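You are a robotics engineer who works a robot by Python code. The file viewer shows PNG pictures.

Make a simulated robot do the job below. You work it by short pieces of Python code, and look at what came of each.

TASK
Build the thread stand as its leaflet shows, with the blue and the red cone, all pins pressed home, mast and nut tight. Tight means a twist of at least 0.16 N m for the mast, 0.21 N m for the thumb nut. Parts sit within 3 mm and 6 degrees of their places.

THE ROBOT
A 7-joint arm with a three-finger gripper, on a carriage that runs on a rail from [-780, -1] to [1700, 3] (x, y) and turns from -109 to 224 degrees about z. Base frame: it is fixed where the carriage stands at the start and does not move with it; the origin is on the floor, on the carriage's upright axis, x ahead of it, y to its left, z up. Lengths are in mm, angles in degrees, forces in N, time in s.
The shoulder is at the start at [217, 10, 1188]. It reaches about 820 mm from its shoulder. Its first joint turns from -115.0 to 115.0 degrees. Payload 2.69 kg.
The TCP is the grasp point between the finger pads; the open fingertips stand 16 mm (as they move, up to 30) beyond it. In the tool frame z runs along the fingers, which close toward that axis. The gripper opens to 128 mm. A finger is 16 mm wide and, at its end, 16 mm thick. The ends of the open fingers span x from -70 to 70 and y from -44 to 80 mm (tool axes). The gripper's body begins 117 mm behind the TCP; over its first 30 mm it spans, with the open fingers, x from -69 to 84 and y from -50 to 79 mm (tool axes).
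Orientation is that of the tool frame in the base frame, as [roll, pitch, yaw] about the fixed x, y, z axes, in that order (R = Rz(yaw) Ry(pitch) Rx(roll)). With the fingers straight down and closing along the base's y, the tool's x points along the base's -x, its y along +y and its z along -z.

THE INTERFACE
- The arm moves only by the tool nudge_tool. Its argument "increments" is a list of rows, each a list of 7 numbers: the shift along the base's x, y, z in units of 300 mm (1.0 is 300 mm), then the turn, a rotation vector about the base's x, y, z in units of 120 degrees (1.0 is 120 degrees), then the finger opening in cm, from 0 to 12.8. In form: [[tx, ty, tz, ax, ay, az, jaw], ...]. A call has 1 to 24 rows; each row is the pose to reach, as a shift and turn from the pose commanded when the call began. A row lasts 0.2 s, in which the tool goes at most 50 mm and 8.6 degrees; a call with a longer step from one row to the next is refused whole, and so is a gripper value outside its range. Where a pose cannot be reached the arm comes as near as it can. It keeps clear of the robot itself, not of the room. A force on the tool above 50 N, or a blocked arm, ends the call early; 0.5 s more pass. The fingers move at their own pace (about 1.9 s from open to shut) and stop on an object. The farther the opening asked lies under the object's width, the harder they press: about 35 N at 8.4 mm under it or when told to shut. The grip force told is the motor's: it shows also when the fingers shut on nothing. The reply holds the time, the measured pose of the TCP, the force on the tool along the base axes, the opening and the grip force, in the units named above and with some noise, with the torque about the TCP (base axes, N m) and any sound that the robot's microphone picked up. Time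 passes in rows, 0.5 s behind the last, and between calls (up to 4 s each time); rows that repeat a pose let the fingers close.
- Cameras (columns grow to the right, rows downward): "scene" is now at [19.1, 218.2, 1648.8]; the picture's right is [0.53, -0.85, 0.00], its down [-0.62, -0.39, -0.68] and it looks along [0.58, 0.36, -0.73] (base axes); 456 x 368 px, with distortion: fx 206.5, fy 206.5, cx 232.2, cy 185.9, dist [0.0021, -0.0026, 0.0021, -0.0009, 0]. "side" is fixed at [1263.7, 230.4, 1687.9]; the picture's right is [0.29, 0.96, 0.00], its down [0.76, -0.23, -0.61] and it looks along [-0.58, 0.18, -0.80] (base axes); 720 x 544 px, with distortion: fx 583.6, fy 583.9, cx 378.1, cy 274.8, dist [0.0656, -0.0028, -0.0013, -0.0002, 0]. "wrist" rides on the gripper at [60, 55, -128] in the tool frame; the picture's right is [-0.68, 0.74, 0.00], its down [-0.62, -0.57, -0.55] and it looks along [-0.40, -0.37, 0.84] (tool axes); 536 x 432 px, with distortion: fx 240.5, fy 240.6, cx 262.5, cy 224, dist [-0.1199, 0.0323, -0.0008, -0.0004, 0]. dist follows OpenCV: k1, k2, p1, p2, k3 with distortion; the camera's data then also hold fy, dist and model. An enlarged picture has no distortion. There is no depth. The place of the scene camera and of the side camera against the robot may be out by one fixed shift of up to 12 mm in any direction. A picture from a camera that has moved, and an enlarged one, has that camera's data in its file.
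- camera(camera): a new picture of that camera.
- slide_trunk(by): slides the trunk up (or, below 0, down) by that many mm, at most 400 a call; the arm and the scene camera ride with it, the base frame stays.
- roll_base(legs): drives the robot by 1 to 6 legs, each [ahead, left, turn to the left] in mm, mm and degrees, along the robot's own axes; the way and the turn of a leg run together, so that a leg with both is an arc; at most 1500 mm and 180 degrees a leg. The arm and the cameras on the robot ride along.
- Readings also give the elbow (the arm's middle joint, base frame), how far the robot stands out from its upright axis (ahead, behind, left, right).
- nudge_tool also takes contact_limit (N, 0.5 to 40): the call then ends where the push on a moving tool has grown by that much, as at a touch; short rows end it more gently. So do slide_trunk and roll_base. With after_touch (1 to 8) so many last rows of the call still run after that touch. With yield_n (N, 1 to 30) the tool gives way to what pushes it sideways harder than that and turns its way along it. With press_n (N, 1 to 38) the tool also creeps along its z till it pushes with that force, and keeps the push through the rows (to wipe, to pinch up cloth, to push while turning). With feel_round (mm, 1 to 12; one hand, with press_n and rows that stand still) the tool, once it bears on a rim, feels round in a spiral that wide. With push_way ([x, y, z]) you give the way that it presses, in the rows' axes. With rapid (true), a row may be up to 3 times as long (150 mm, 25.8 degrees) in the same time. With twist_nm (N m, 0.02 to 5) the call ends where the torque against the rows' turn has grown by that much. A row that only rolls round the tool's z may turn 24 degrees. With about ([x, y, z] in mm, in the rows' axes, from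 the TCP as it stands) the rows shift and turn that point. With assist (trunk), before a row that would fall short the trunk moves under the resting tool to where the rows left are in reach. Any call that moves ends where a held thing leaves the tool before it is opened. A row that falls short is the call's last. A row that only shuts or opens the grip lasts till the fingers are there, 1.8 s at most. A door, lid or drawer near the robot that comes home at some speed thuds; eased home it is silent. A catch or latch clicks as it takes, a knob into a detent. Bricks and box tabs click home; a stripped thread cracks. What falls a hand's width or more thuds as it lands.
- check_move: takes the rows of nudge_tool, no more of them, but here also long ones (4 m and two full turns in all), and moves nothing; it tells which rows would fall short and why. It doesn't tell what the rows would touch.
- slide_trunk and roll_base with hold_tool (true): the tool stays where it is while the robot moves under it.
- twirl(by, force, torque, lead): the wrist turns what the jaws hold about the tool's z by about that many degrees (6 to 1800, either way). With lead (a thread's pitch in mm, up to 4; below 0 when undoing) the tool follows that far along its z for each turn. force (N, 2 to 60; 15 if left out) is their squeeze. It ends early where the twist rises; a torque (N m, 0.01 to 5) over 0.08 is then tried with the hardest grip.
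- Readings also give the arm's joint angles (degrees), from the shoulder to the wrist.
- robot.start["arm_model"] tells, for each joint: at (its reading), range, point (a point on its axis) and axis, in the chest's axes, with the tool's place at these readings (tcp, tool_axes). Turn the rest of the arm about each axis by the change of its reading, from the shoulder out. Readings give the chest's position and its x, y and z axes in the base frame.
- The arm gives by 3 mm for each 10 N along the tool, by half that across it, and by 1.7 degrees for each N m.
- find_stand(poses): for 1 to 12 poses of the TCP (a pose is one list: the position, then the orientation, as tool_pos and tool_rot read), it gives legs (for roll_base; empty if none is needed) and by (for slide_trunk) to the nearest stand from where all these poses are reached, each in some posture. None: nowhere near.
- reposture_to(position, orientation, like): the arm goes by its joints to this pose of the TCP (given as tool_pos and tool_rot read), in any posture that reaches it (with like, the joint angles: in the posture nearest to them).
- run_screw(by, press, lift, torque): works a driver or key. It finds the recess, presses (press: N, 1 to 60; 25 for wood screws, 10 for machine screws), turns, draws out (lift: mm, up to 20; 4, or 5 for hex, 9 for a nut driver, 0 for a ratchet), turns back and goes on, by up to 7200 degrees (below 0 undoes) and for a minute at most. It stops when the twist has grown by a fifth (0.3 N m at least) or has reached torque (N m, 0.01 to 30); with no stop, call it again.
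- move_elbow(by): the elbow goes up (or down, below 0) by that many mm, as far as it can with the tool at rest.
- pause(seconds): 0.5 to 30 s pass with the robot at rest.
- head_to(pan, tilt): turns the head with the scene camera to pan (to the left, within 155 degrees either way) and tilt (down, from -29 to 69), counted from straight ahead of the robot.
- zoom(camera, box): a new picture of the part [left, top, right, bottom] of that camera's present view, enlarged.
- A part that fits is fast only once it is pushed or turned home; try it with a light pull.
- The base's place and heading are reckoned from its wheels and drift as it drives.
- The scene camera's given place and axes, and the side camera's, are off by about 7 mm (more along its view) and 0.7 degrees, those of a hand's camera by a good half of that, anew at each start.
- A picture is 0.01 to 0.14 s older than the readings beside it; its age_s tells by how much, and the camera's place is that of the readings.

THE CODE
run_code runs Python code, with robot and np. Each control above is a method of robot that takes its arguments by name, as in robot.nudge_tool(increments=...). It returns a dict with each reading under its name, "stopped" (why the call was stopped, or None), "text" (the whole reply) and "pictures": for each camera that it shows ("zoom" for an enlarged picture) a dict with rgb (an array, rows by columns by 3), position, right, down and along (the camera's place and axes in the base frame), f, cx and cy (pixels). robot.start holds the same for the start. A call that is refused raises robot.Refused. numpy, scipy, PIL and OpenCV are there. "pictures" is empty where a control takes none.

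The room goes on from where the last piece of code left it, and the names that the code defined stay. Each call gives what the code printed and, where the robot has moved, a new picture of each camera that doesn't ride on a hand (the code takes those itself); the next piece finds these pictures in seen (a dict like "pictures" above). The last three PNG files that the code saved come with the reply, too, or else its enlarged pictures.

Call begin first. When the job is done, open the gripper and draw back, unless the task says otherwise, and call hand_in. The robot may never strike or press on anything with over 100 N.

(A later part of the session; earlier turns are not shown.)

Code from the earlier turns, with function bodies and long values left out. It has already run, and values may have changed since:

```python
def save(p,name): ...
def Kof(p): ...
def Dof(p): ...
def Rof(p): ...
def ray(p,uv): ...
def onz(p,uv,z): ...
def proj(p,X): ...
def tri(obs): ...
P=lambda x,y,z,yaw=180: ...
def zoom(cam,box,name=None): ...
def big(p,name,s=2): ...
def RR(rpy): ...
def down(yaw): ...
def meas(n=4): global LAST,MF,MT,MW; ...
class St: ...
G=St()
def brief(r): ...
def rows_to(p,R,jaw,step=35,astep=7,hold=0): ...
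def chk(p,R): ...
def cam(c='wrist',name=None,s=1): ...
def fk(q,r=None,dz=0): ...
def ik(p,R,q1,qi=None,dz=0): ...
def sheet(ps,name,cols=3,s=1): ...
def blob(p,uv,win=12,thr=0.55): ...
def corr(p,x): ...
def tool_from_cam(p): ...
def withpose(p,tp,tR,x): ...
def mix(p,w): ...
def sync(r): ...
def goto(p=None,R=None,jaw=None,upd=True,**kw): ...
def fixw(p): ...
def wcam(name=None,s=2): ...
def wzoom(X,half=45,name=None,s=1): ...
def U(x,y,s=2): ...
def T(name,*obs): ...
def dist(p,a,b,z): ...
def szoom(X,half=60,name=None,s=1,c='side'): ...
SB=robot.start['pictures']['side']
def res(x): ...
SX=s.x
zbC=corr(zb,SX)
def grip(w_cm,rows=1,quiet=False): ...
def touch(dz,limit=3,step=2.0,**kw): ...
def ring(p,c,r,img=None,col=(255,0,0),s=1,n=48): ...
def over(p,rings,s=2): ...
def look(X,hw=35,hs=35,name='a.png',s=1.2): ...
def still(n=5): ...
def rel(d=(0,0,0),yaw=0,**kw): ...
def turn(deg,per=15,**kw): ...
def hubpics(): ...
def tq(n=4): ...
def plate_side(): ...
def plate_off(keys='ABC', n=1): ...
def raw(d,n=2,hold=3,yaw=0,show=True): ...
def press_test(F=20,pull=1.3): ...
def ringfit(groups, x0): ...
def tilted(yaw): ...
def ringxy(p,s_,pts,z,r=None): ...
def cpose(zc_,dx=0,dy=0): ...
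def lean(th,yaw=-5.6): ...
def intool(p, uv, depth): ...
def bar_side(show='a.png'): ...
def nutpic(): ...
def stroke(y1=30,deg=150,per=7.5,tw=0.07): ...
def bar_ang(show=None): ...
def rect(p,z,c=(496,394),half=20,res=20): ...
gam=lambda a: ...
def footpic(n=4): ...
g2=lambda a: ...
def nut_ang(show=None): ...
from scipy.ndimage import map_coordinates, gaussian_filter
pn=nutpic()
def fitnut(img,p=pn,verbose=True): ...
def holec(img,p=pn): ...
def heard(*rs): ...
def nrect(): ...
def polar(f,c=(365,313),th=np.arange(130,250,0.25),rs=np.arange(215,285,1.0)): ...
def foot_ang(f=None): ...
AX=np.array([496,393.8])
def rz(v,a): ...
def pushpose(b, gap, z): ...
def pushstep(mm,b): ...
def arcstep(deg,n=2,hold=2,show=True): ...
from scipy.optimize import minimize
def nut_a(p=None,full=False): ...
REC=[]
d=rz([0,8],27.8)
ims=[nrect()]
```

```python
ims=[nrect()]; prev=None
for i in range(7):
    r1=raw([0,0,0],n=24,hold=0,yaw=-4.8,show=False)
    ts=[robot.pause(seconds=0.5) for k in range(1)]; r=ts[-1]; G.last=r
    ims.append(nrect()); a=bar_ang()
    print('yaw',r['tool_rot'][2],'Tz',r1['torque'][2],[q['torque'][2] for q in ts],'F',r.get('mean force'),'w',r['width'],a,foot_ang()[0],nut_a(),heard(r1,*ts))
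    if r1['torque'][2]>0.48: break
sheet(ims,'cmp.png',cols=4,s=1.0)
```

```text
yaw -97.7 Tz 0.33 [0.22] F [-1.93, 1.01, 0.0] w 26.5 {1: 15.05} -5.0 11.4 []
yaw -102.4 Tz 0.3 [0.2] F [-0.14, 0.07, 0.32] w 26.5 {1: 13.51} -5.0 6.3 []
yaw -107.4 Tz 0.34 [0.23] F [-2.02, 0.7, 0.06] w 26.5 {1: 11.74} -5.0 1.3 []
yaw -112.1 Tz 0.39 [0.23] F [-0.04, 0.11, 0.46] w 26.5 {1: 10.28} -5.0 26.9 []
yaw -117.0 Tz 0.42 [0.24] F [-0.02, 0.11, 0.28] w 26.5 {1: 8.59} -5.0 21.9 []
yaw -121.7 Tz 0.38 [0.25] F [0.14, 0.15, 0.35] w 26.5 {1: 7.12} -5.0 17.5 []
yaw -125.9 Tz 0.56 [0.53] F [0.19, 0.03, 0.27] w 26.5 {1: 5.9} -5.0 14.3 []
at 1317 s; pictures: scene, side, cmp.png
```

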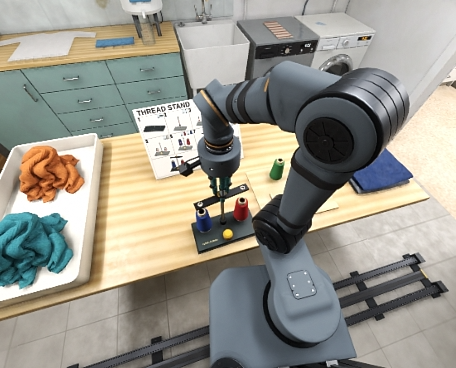

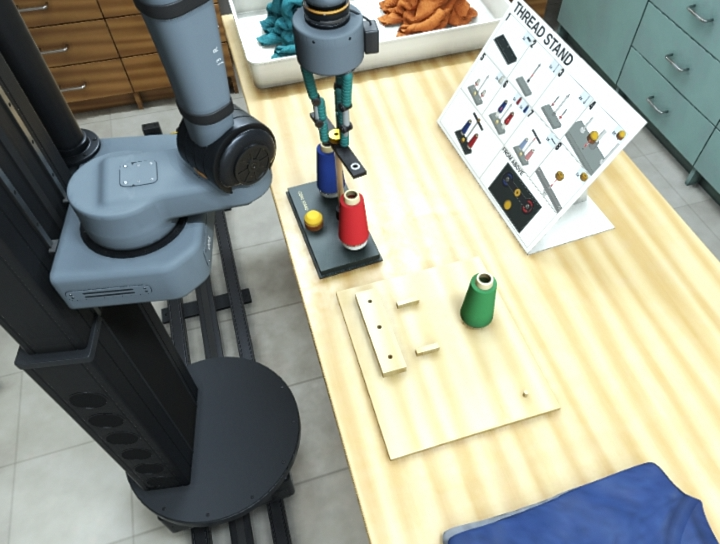

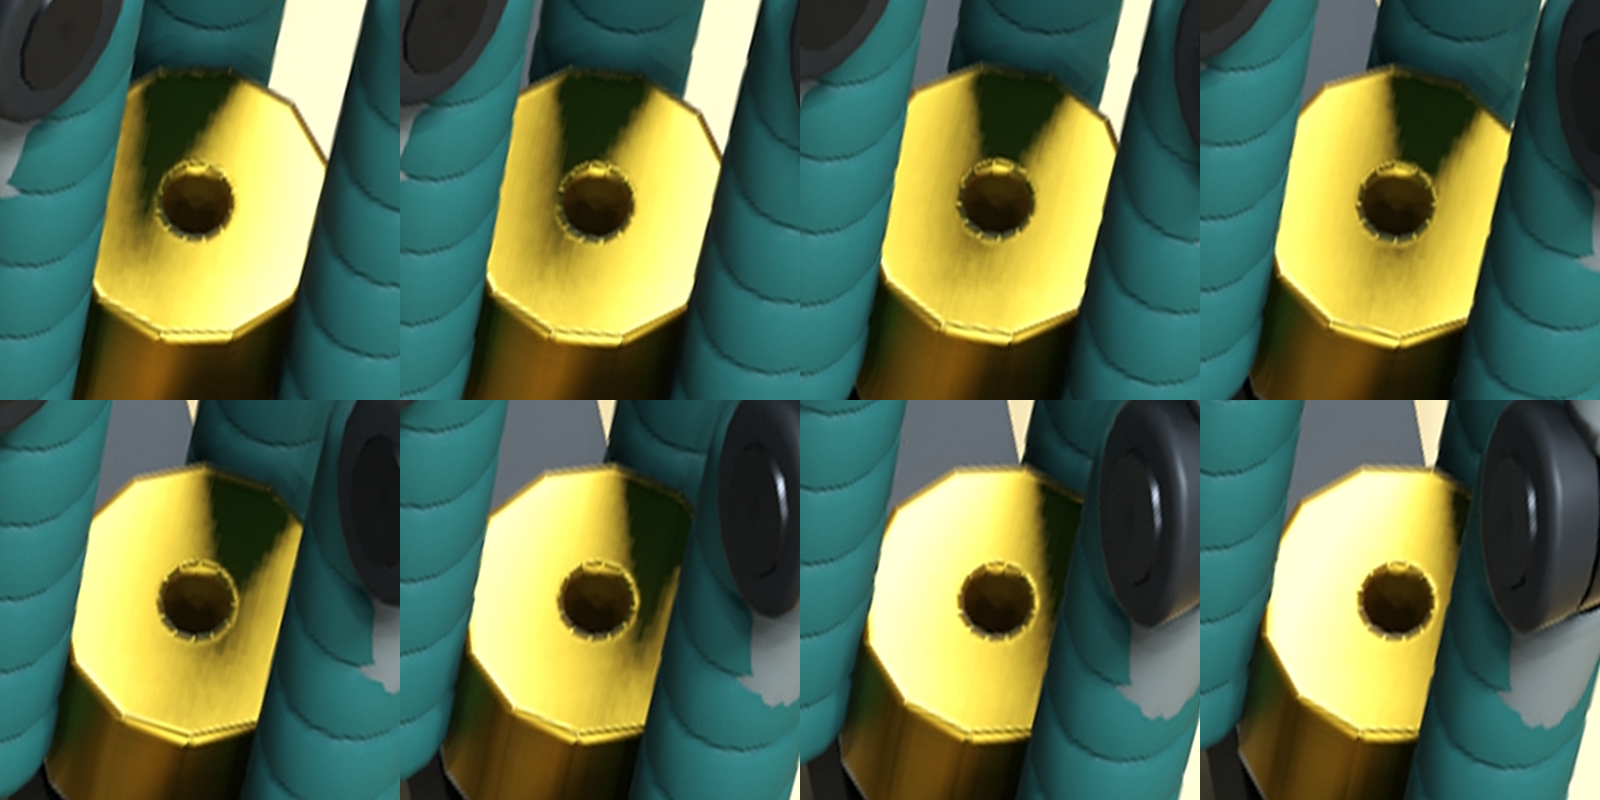

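```python
r=raw([0,0,0],n=2,hold=1,yaw=0.8)
r=grip(3.8,2); print(heard(r))
rel((0,0,45),quiet=True)
goto([G.p[0],G.p[1],1106],-82,quiet=True)
print(bar_ang('a.png'),foot_ang(),nut_a(full=True))
bar_side(None)
```

```text
raw [0. 0. 0.] cmd z 1060.6 pos [496.9, 394.4, 1061.0] F [0.6, 0.2, 0.5] T [-0.02, 0.04, 0.33]  []
pos [ 497.   394.4 1060.9] rot [ 179.9    0.1 -126.3] F [-0.6  0.6 -0.7] T [ 0.   -0.01 -0.04] w 38.5 g 0.0 stop None
   > mean force: [0.11, 0.07, -0.2]
   > joints allow a turn about the tool's z of: [150.0, -230.0]
[]
{1: 6.06} (-5.0, np.float64(0.95)) (array([ 14.4, 292.9, 303.7, 206.1]), np.float64(-11.1))
[None, array([ 566.8 ,  406.74, 1029.5 ])]
at 1321 s; pictures: scene, side, a.png
```

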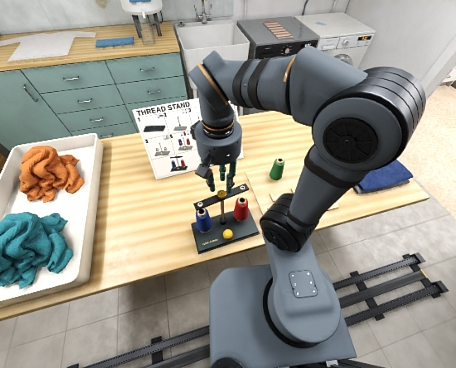

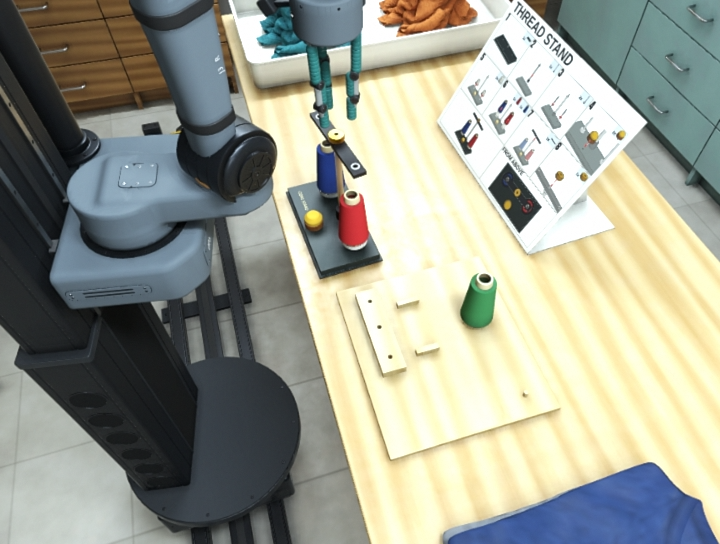

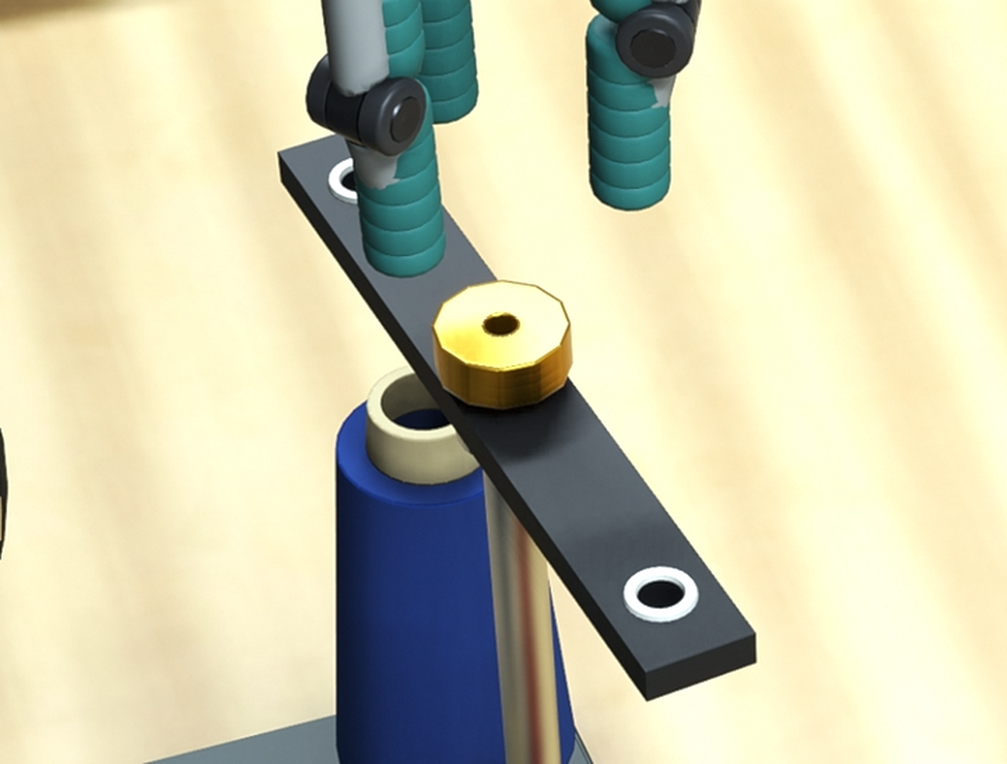

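```python
be=3.64+6.3
xy=AX+rz([96.4,30.3+8],be); yw=173.1+be-360; print(xy,yw)
goto([xy[0],xy[1],1106],yw,jaw=3.8)
goto([xy[0],xy[1],1075],yw)
r=touch(1049-G.p[2],limit=3,step=3)
d=rz([0,-5],be); r=raw([d[0],d[1],0],n=4)
print(bar_ang('a.png'))
```

```text
[584.34 448.17] -176.96
pos [ 583.5  449.  1105.9] rot [-179.9   -0.1 -177.2] F [0.6 0.1 0.4] T [0.   0.01 0.  ] w 38.5 g 0.2 stop None
   > joints allow a turn about the tool's z of: [120.0, -250.0]
   err [-0.84  0.83 -0.1 ] [-0.1   0.09 -0.24] q [ -0.8 -16.7  -6.2 115.  -24.2  84.7  69.8]
pos [ 583.5  449.7 1075.2] rot [-179.9   -0.3 -177.2] F [-0.1 -0.1  1.6] T [-0.01  0.    0.01] w 38.5 g 0.1 stop None
   > joints allow a turn about the tool's z of: [110.0, -260.0]
   err [-0.84  1.53  0.2 ] [-0.12  0.29 -0.24] q [ -1.2 -16.   -4.7 121.2 -20.8  75.   72.9]
pos [ 583.8  448.2 1049.5] rot [ 180.    -0.2 -177.2] F [0.4 0.5 0.5] T [ 0.04 -0.02  0.02] w 38.5 g 0.1 stop None
   > joints allow a turn about the tool's z of: [110.0, -260.0]
  raw [ 0.86 -4.92  0.  ] cmd z 1049.0 pos [584.8, 442.7, 1048.8] F [-0.09, 0.24, -0.03] T [-0.01, 0.02, 0.04]  []
{1: 6.04, -1: 6.86}
at 1329 s; pictures: scene, side, a.png
```

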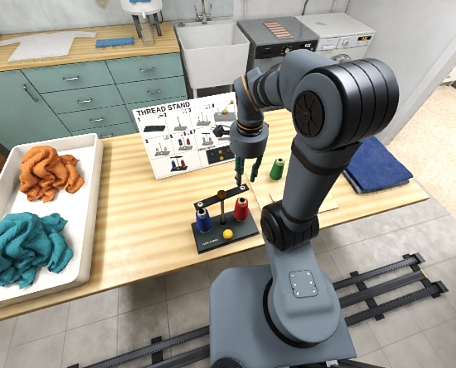

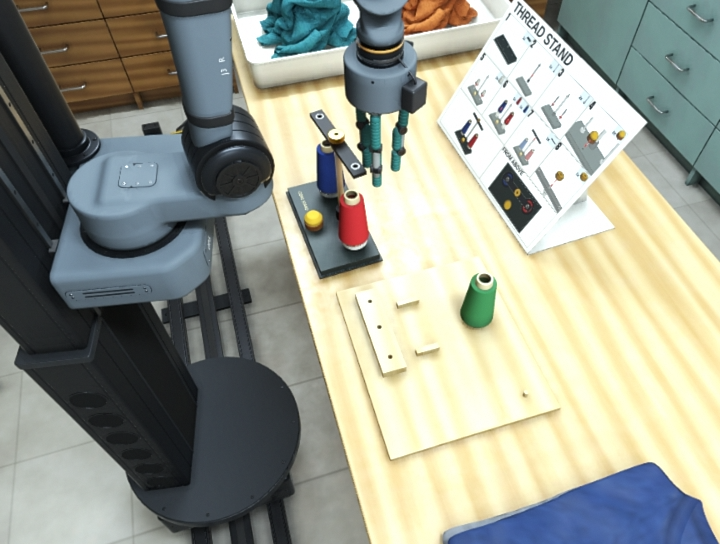

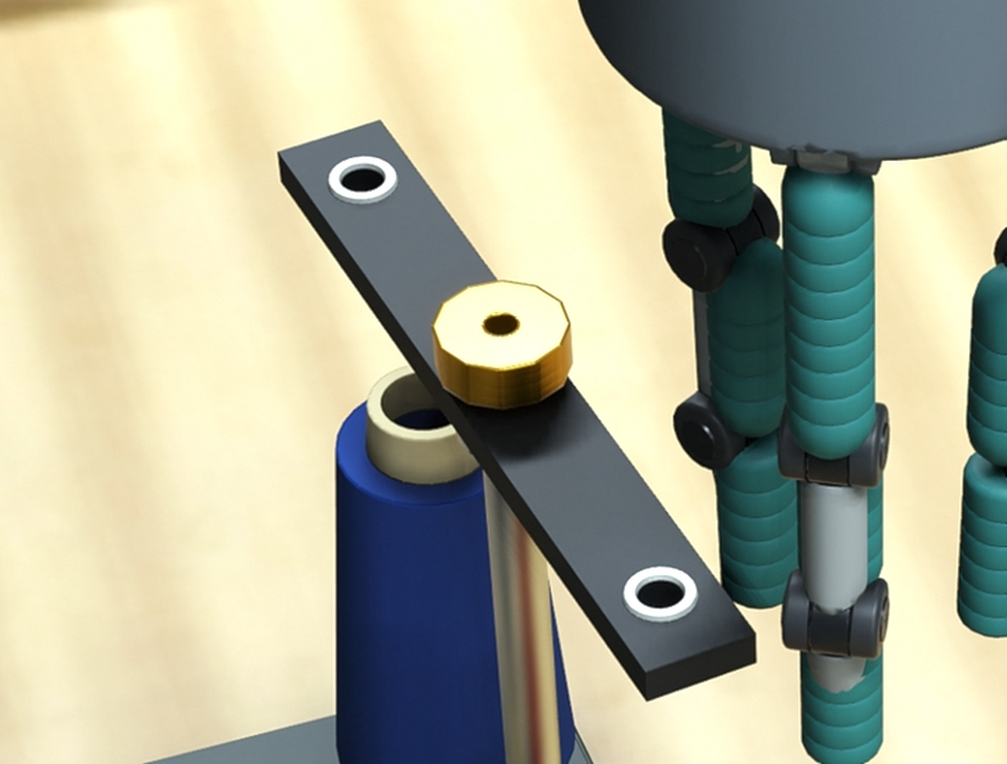

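```python
b=6.45
for i in range(12):
    st=-min(1.3,max(b-0.25,0.3))
    F,b,fa,na=arcstep(st,n=21,hold=3)
    if np.linalg.norm(F)>5.5 or b<0.55: break
bar_ang('a.png')
```

```text
F [-0.23  0.05  0.  ] |F| 0.24 bar {1: 6.04, -1: 6.84} foot -5.0 nut 14.5 [] 
F [ 0.34  1.19 -0.15] |F| 1.24 bar {1: 5.67, -1: 6.7} foot -5.0 nut 14.4 [] 
F [-0.48  1.93  0.12] |F| 1.99 bar {1: 4.34, -1: 5.48} foot -4.75 nut 14.2 [] 
F [0.26 1.08 0.14] |F| 1.11 bar {1: 3.49, -1: 4.57} foot -5.0 nut 13.9 [] 
F [0.01 0.83 0.16] |F| 0.83 bar {1: 2.08, -1: 3.15} foot -5.0 nut 14.5 [] 
F [-0.04  1.64  0.23] |F| 1.64 bar {1: 1.03, -1: 2.1} foot -5.0 nut 14.6 [] 
F [-0.16  1.33  0.43] |F| 1.34 bar {1: -0.29, -1: 0.78} foot -5.0 nut 14.2 []
at 1363 s; pictures: scene, side, a.png
```

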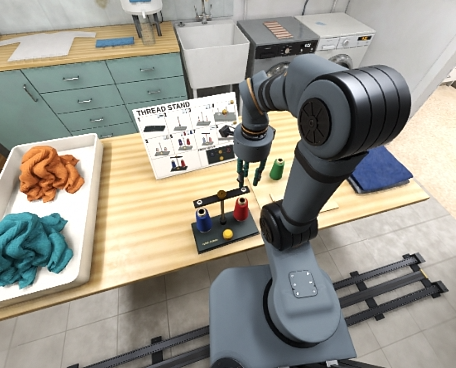

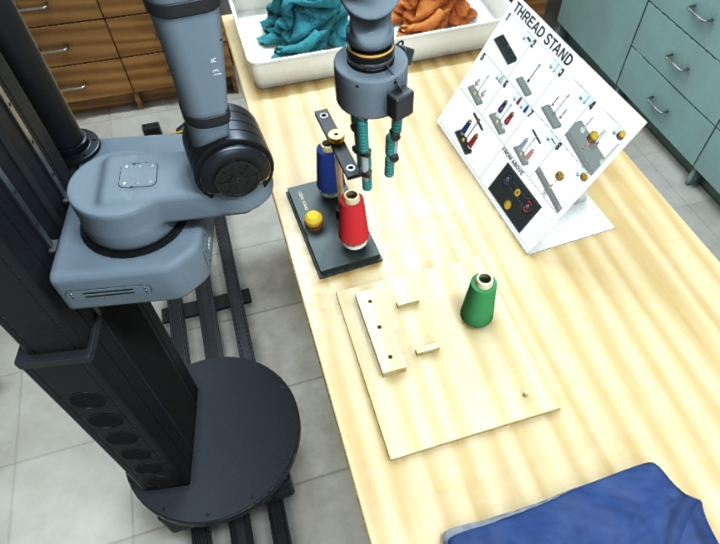

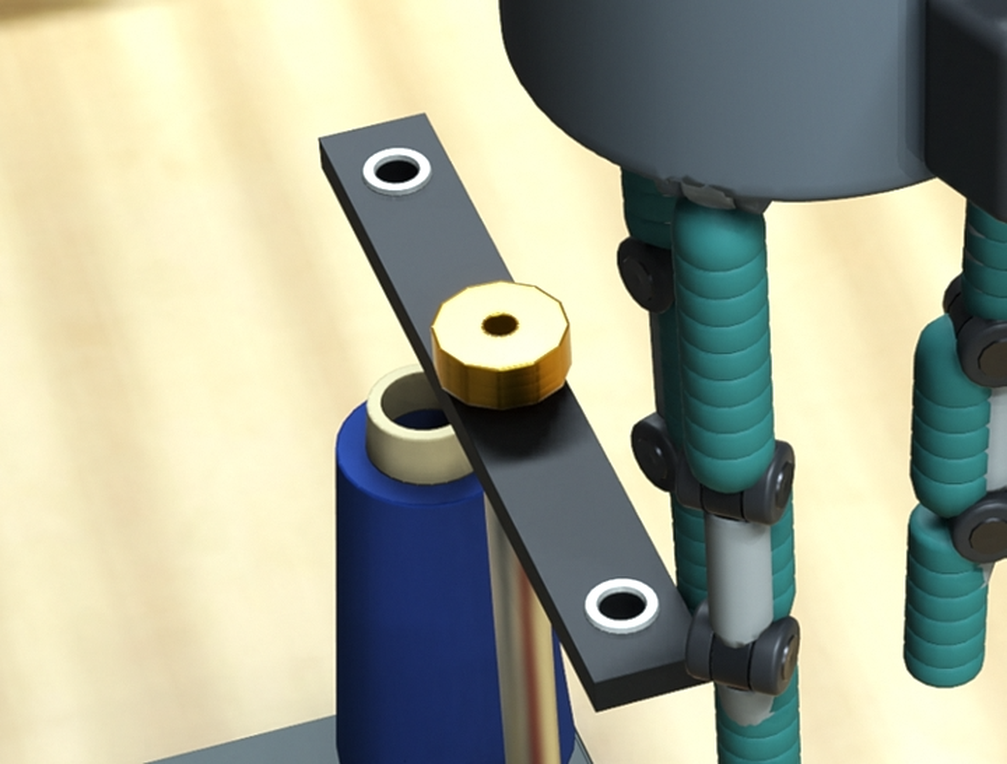

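```python
raw([0,10,0],n=4,show=False)
rel((0,0,70),quiet=True)
r=goto([600,500,1200],-150,jaw=6)
print(bar_ang(),foot_ang(),nut_a())
r=robot.pause(seconds=20); print(heard(r))
print(bar_ang(),foot_ang(),nut_a())
bar_side(None)
# plate against the first picture
pz=corr(zoom('side',[280,165,400,285]),SX)
def samegrid(p,z=841.2): return rect(p,z,c=(497,370),half=130,res=2.5)
A=samegrid(zbC); B=samegrid(pz)
sheet([A,B,(A*0.5+B*0.5).astype(np.uint8)],'cmp.png',cols=3,s=0.85)
szoom([496,385,930],105,'a.png',1.5)
szoom([496,385,930],62,'b.png',2.4,c='scene')
```

```text
pos [ 600.3  500.9 1199.8] rot [ 179.9   -0.1 -149.9] F [ 0.2  0.3 -0.1] T [0.03 0.04 0.02] w 60.4 g 0.0 stop None
   > joints allow a turn about the tool's z of: [160.0, -200.0]
   err [ 0.3  0.9 -0.2] [0.04 0.14 0.1 ] q [  4.7 -20.6   5.1  79.2 -39.5 117.7  25.8]
{1: -0.23, -1: 0.52} (-5.0, np.float64(0.94)) 14.4
[]
{1: -0.23, -1: 0.5} (-5.0, np.float64(0.94)) 14.4
bar [array([ 424.12,  389.3 , 1029.5 ]), array([ 567.81,  398.86, 1029.5 ])] angle 3.808883152576776 len 144.01443624671435  (plate by side camera 3.62)
at 1387 s; pictures: scene, side, cmp.png, a.png, b.png
```

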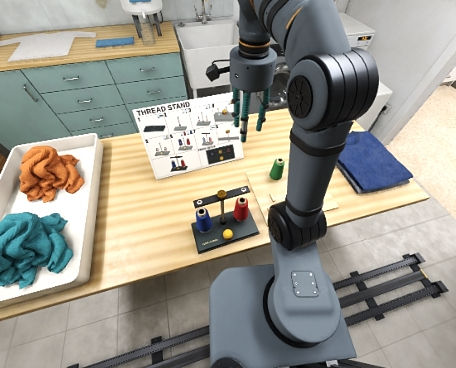

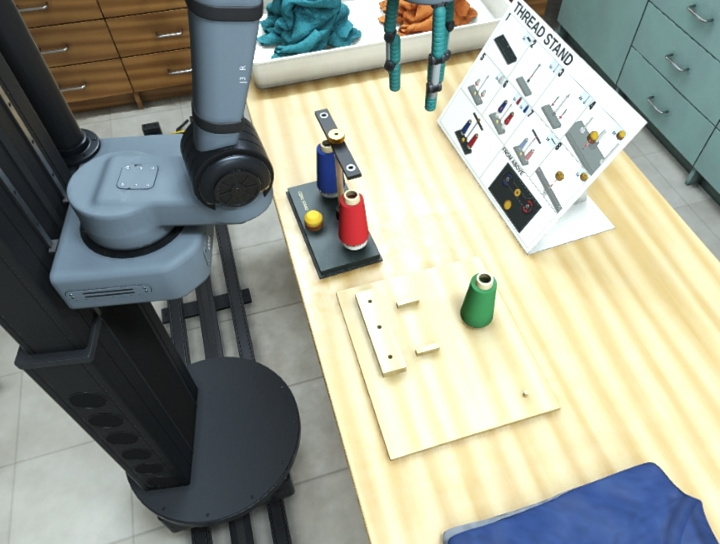

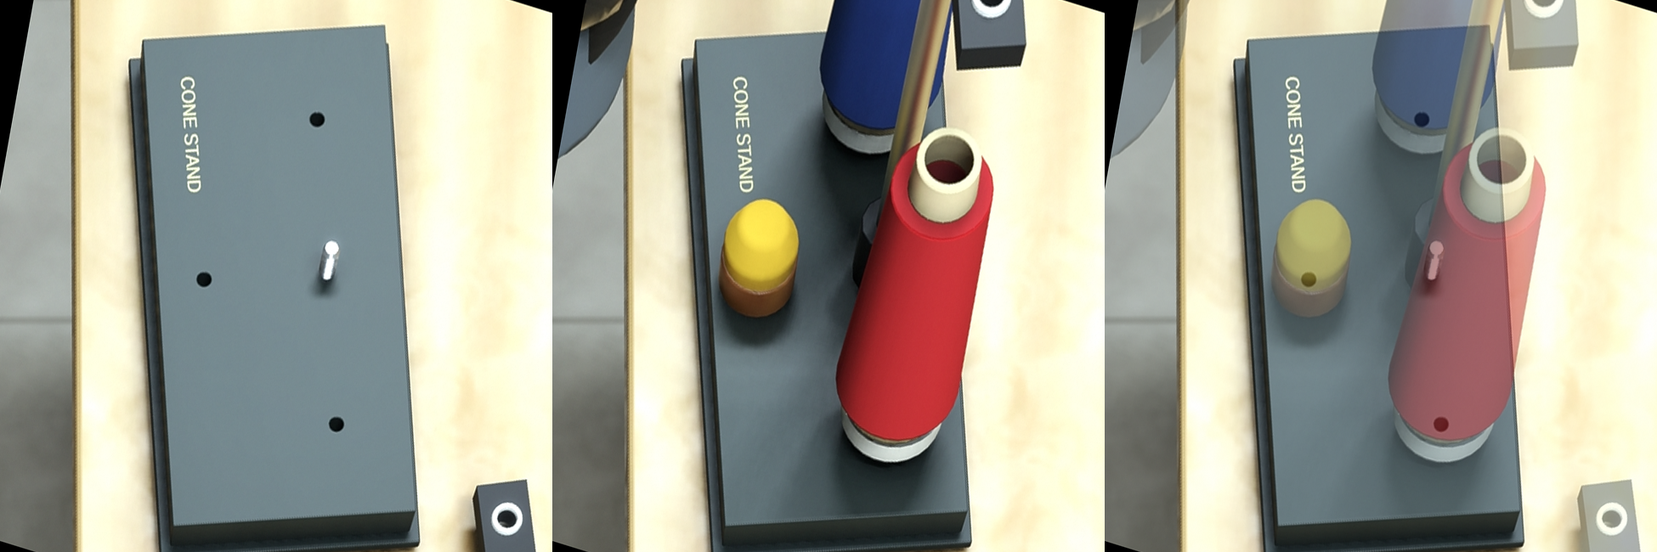

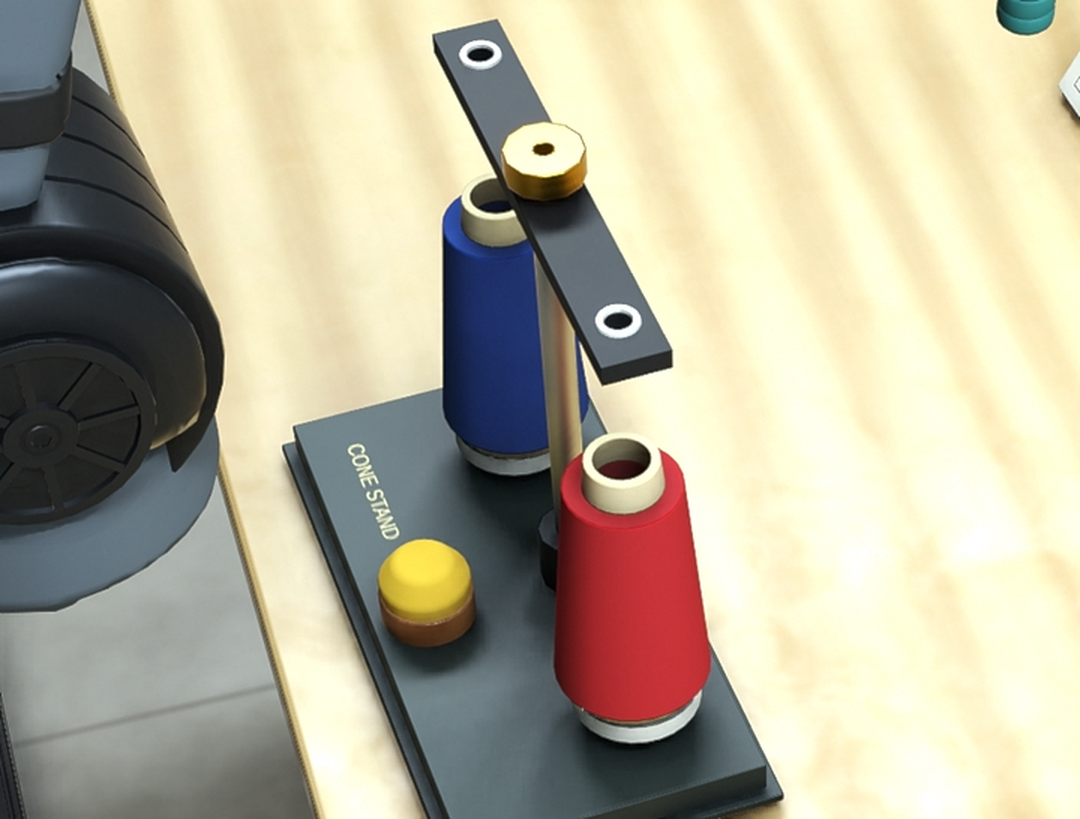

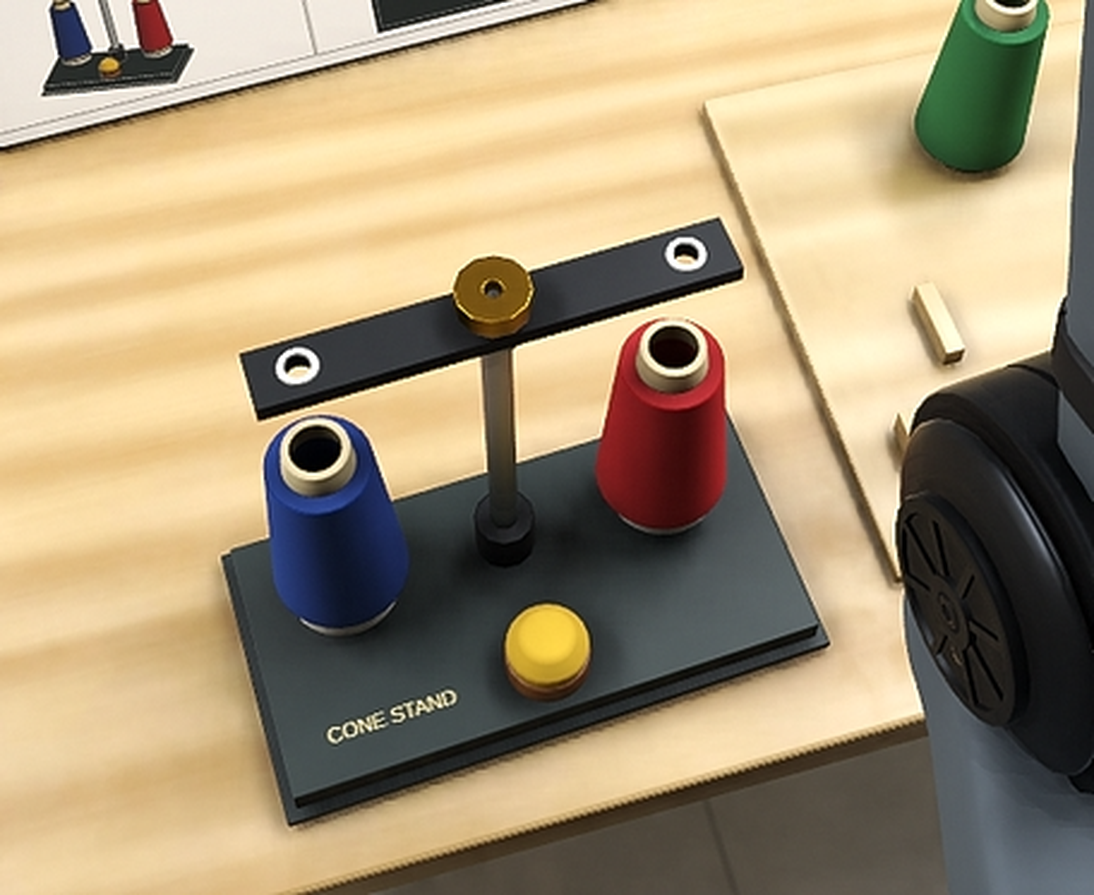

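```python
r=goto([640,500,1260],-150,jaw=10)
r=still(3)
print(bar_ang(),foot_ang(),nut_a())
a0=np.asarray(SB['rgb']); a1=np.asarray(robot.camera(camera='side')['pictures']['side']['rgb'])
sheet([a0,a1],'cmp.png',cols=2,s=1.1)
```

```text
pos [ 639.8  499.3 1262.3] rot [ 179.8    0.  -150.1] F [ 0.1  0.5 -0.5] T [0.02 0.01 0.02] w 99.5 g 0.0 stop None
   > joints allow a turn about the tool's z of: [200.0, -170.0]
   err [-0.2 -0.7  2.3] [ 0.17  0.1  -0.1 ] q [  7.4 -16.9  11.2  54.6 -62.9 151.3  -3.6]
pos [ 639.9  499.6 1261.9] rot [-180.    -0.1 -150. ] F [ 0.  -0.6 -0.3] T [-0.02 -0.05  0.02] w 99.5 g 0.0 stop None
   > mean force: [-0.07, -0.13, -0.47]
   > joints allow a turn about the tool's z of: [200.0, -170.0]
{1: -0.22, -1: 0.52} (-5.0, np.float64(0.94)) 14.4
at 1389 s; pictures: scene, side, cmp.png
```

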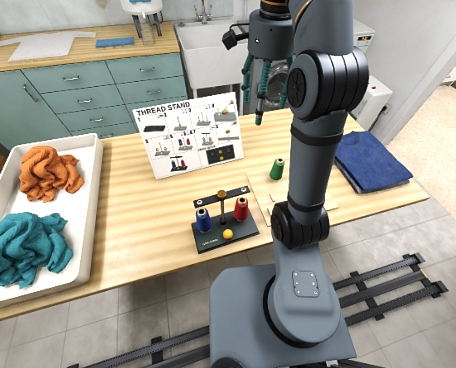

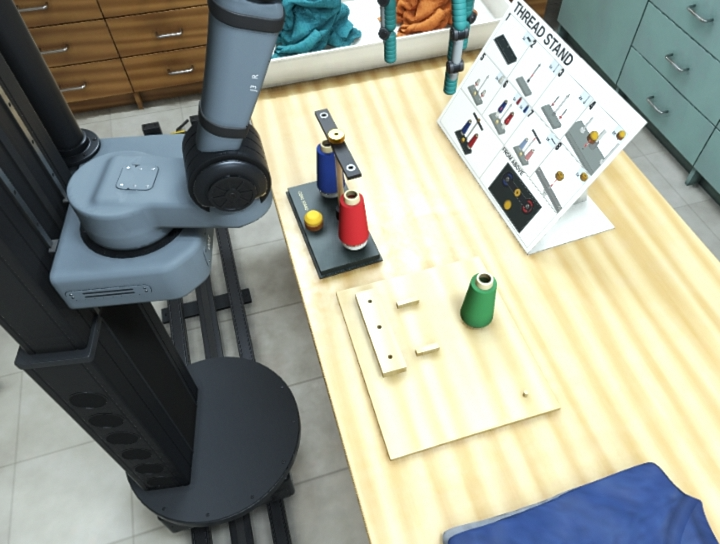

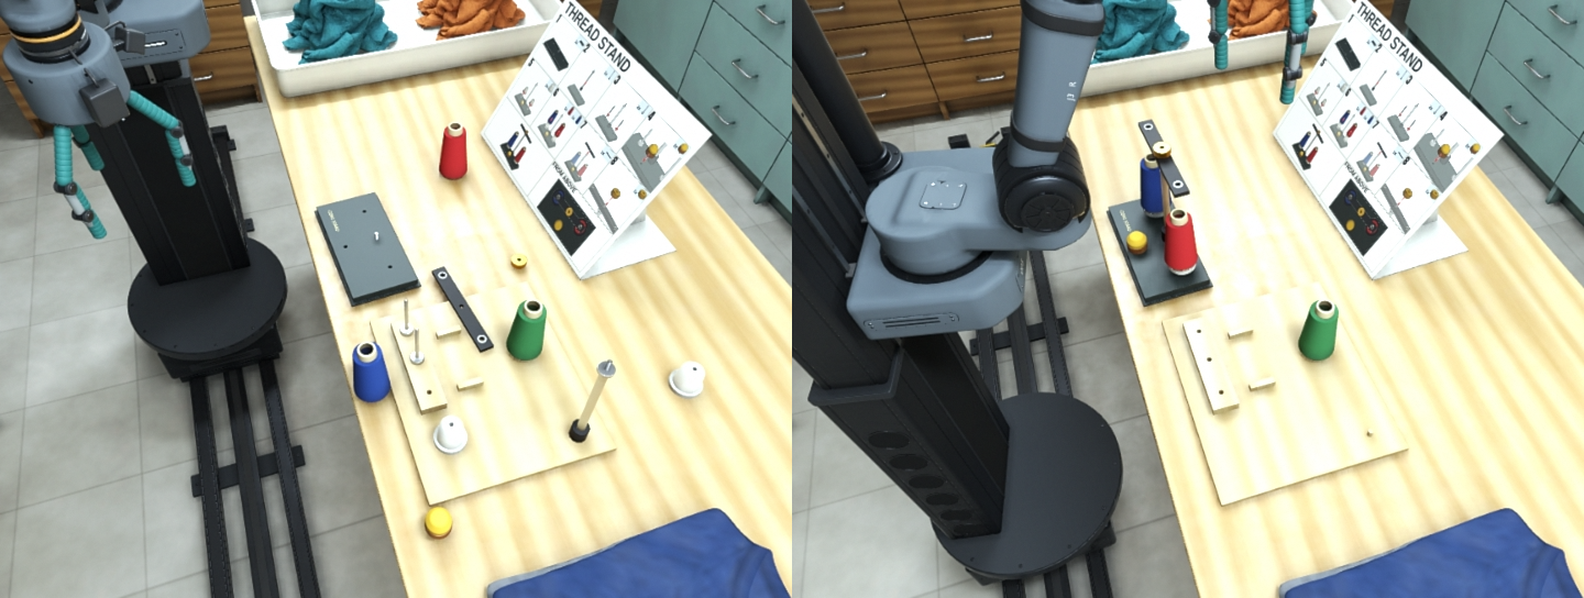

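Request:
hand_in()

```text
Handed in.
```

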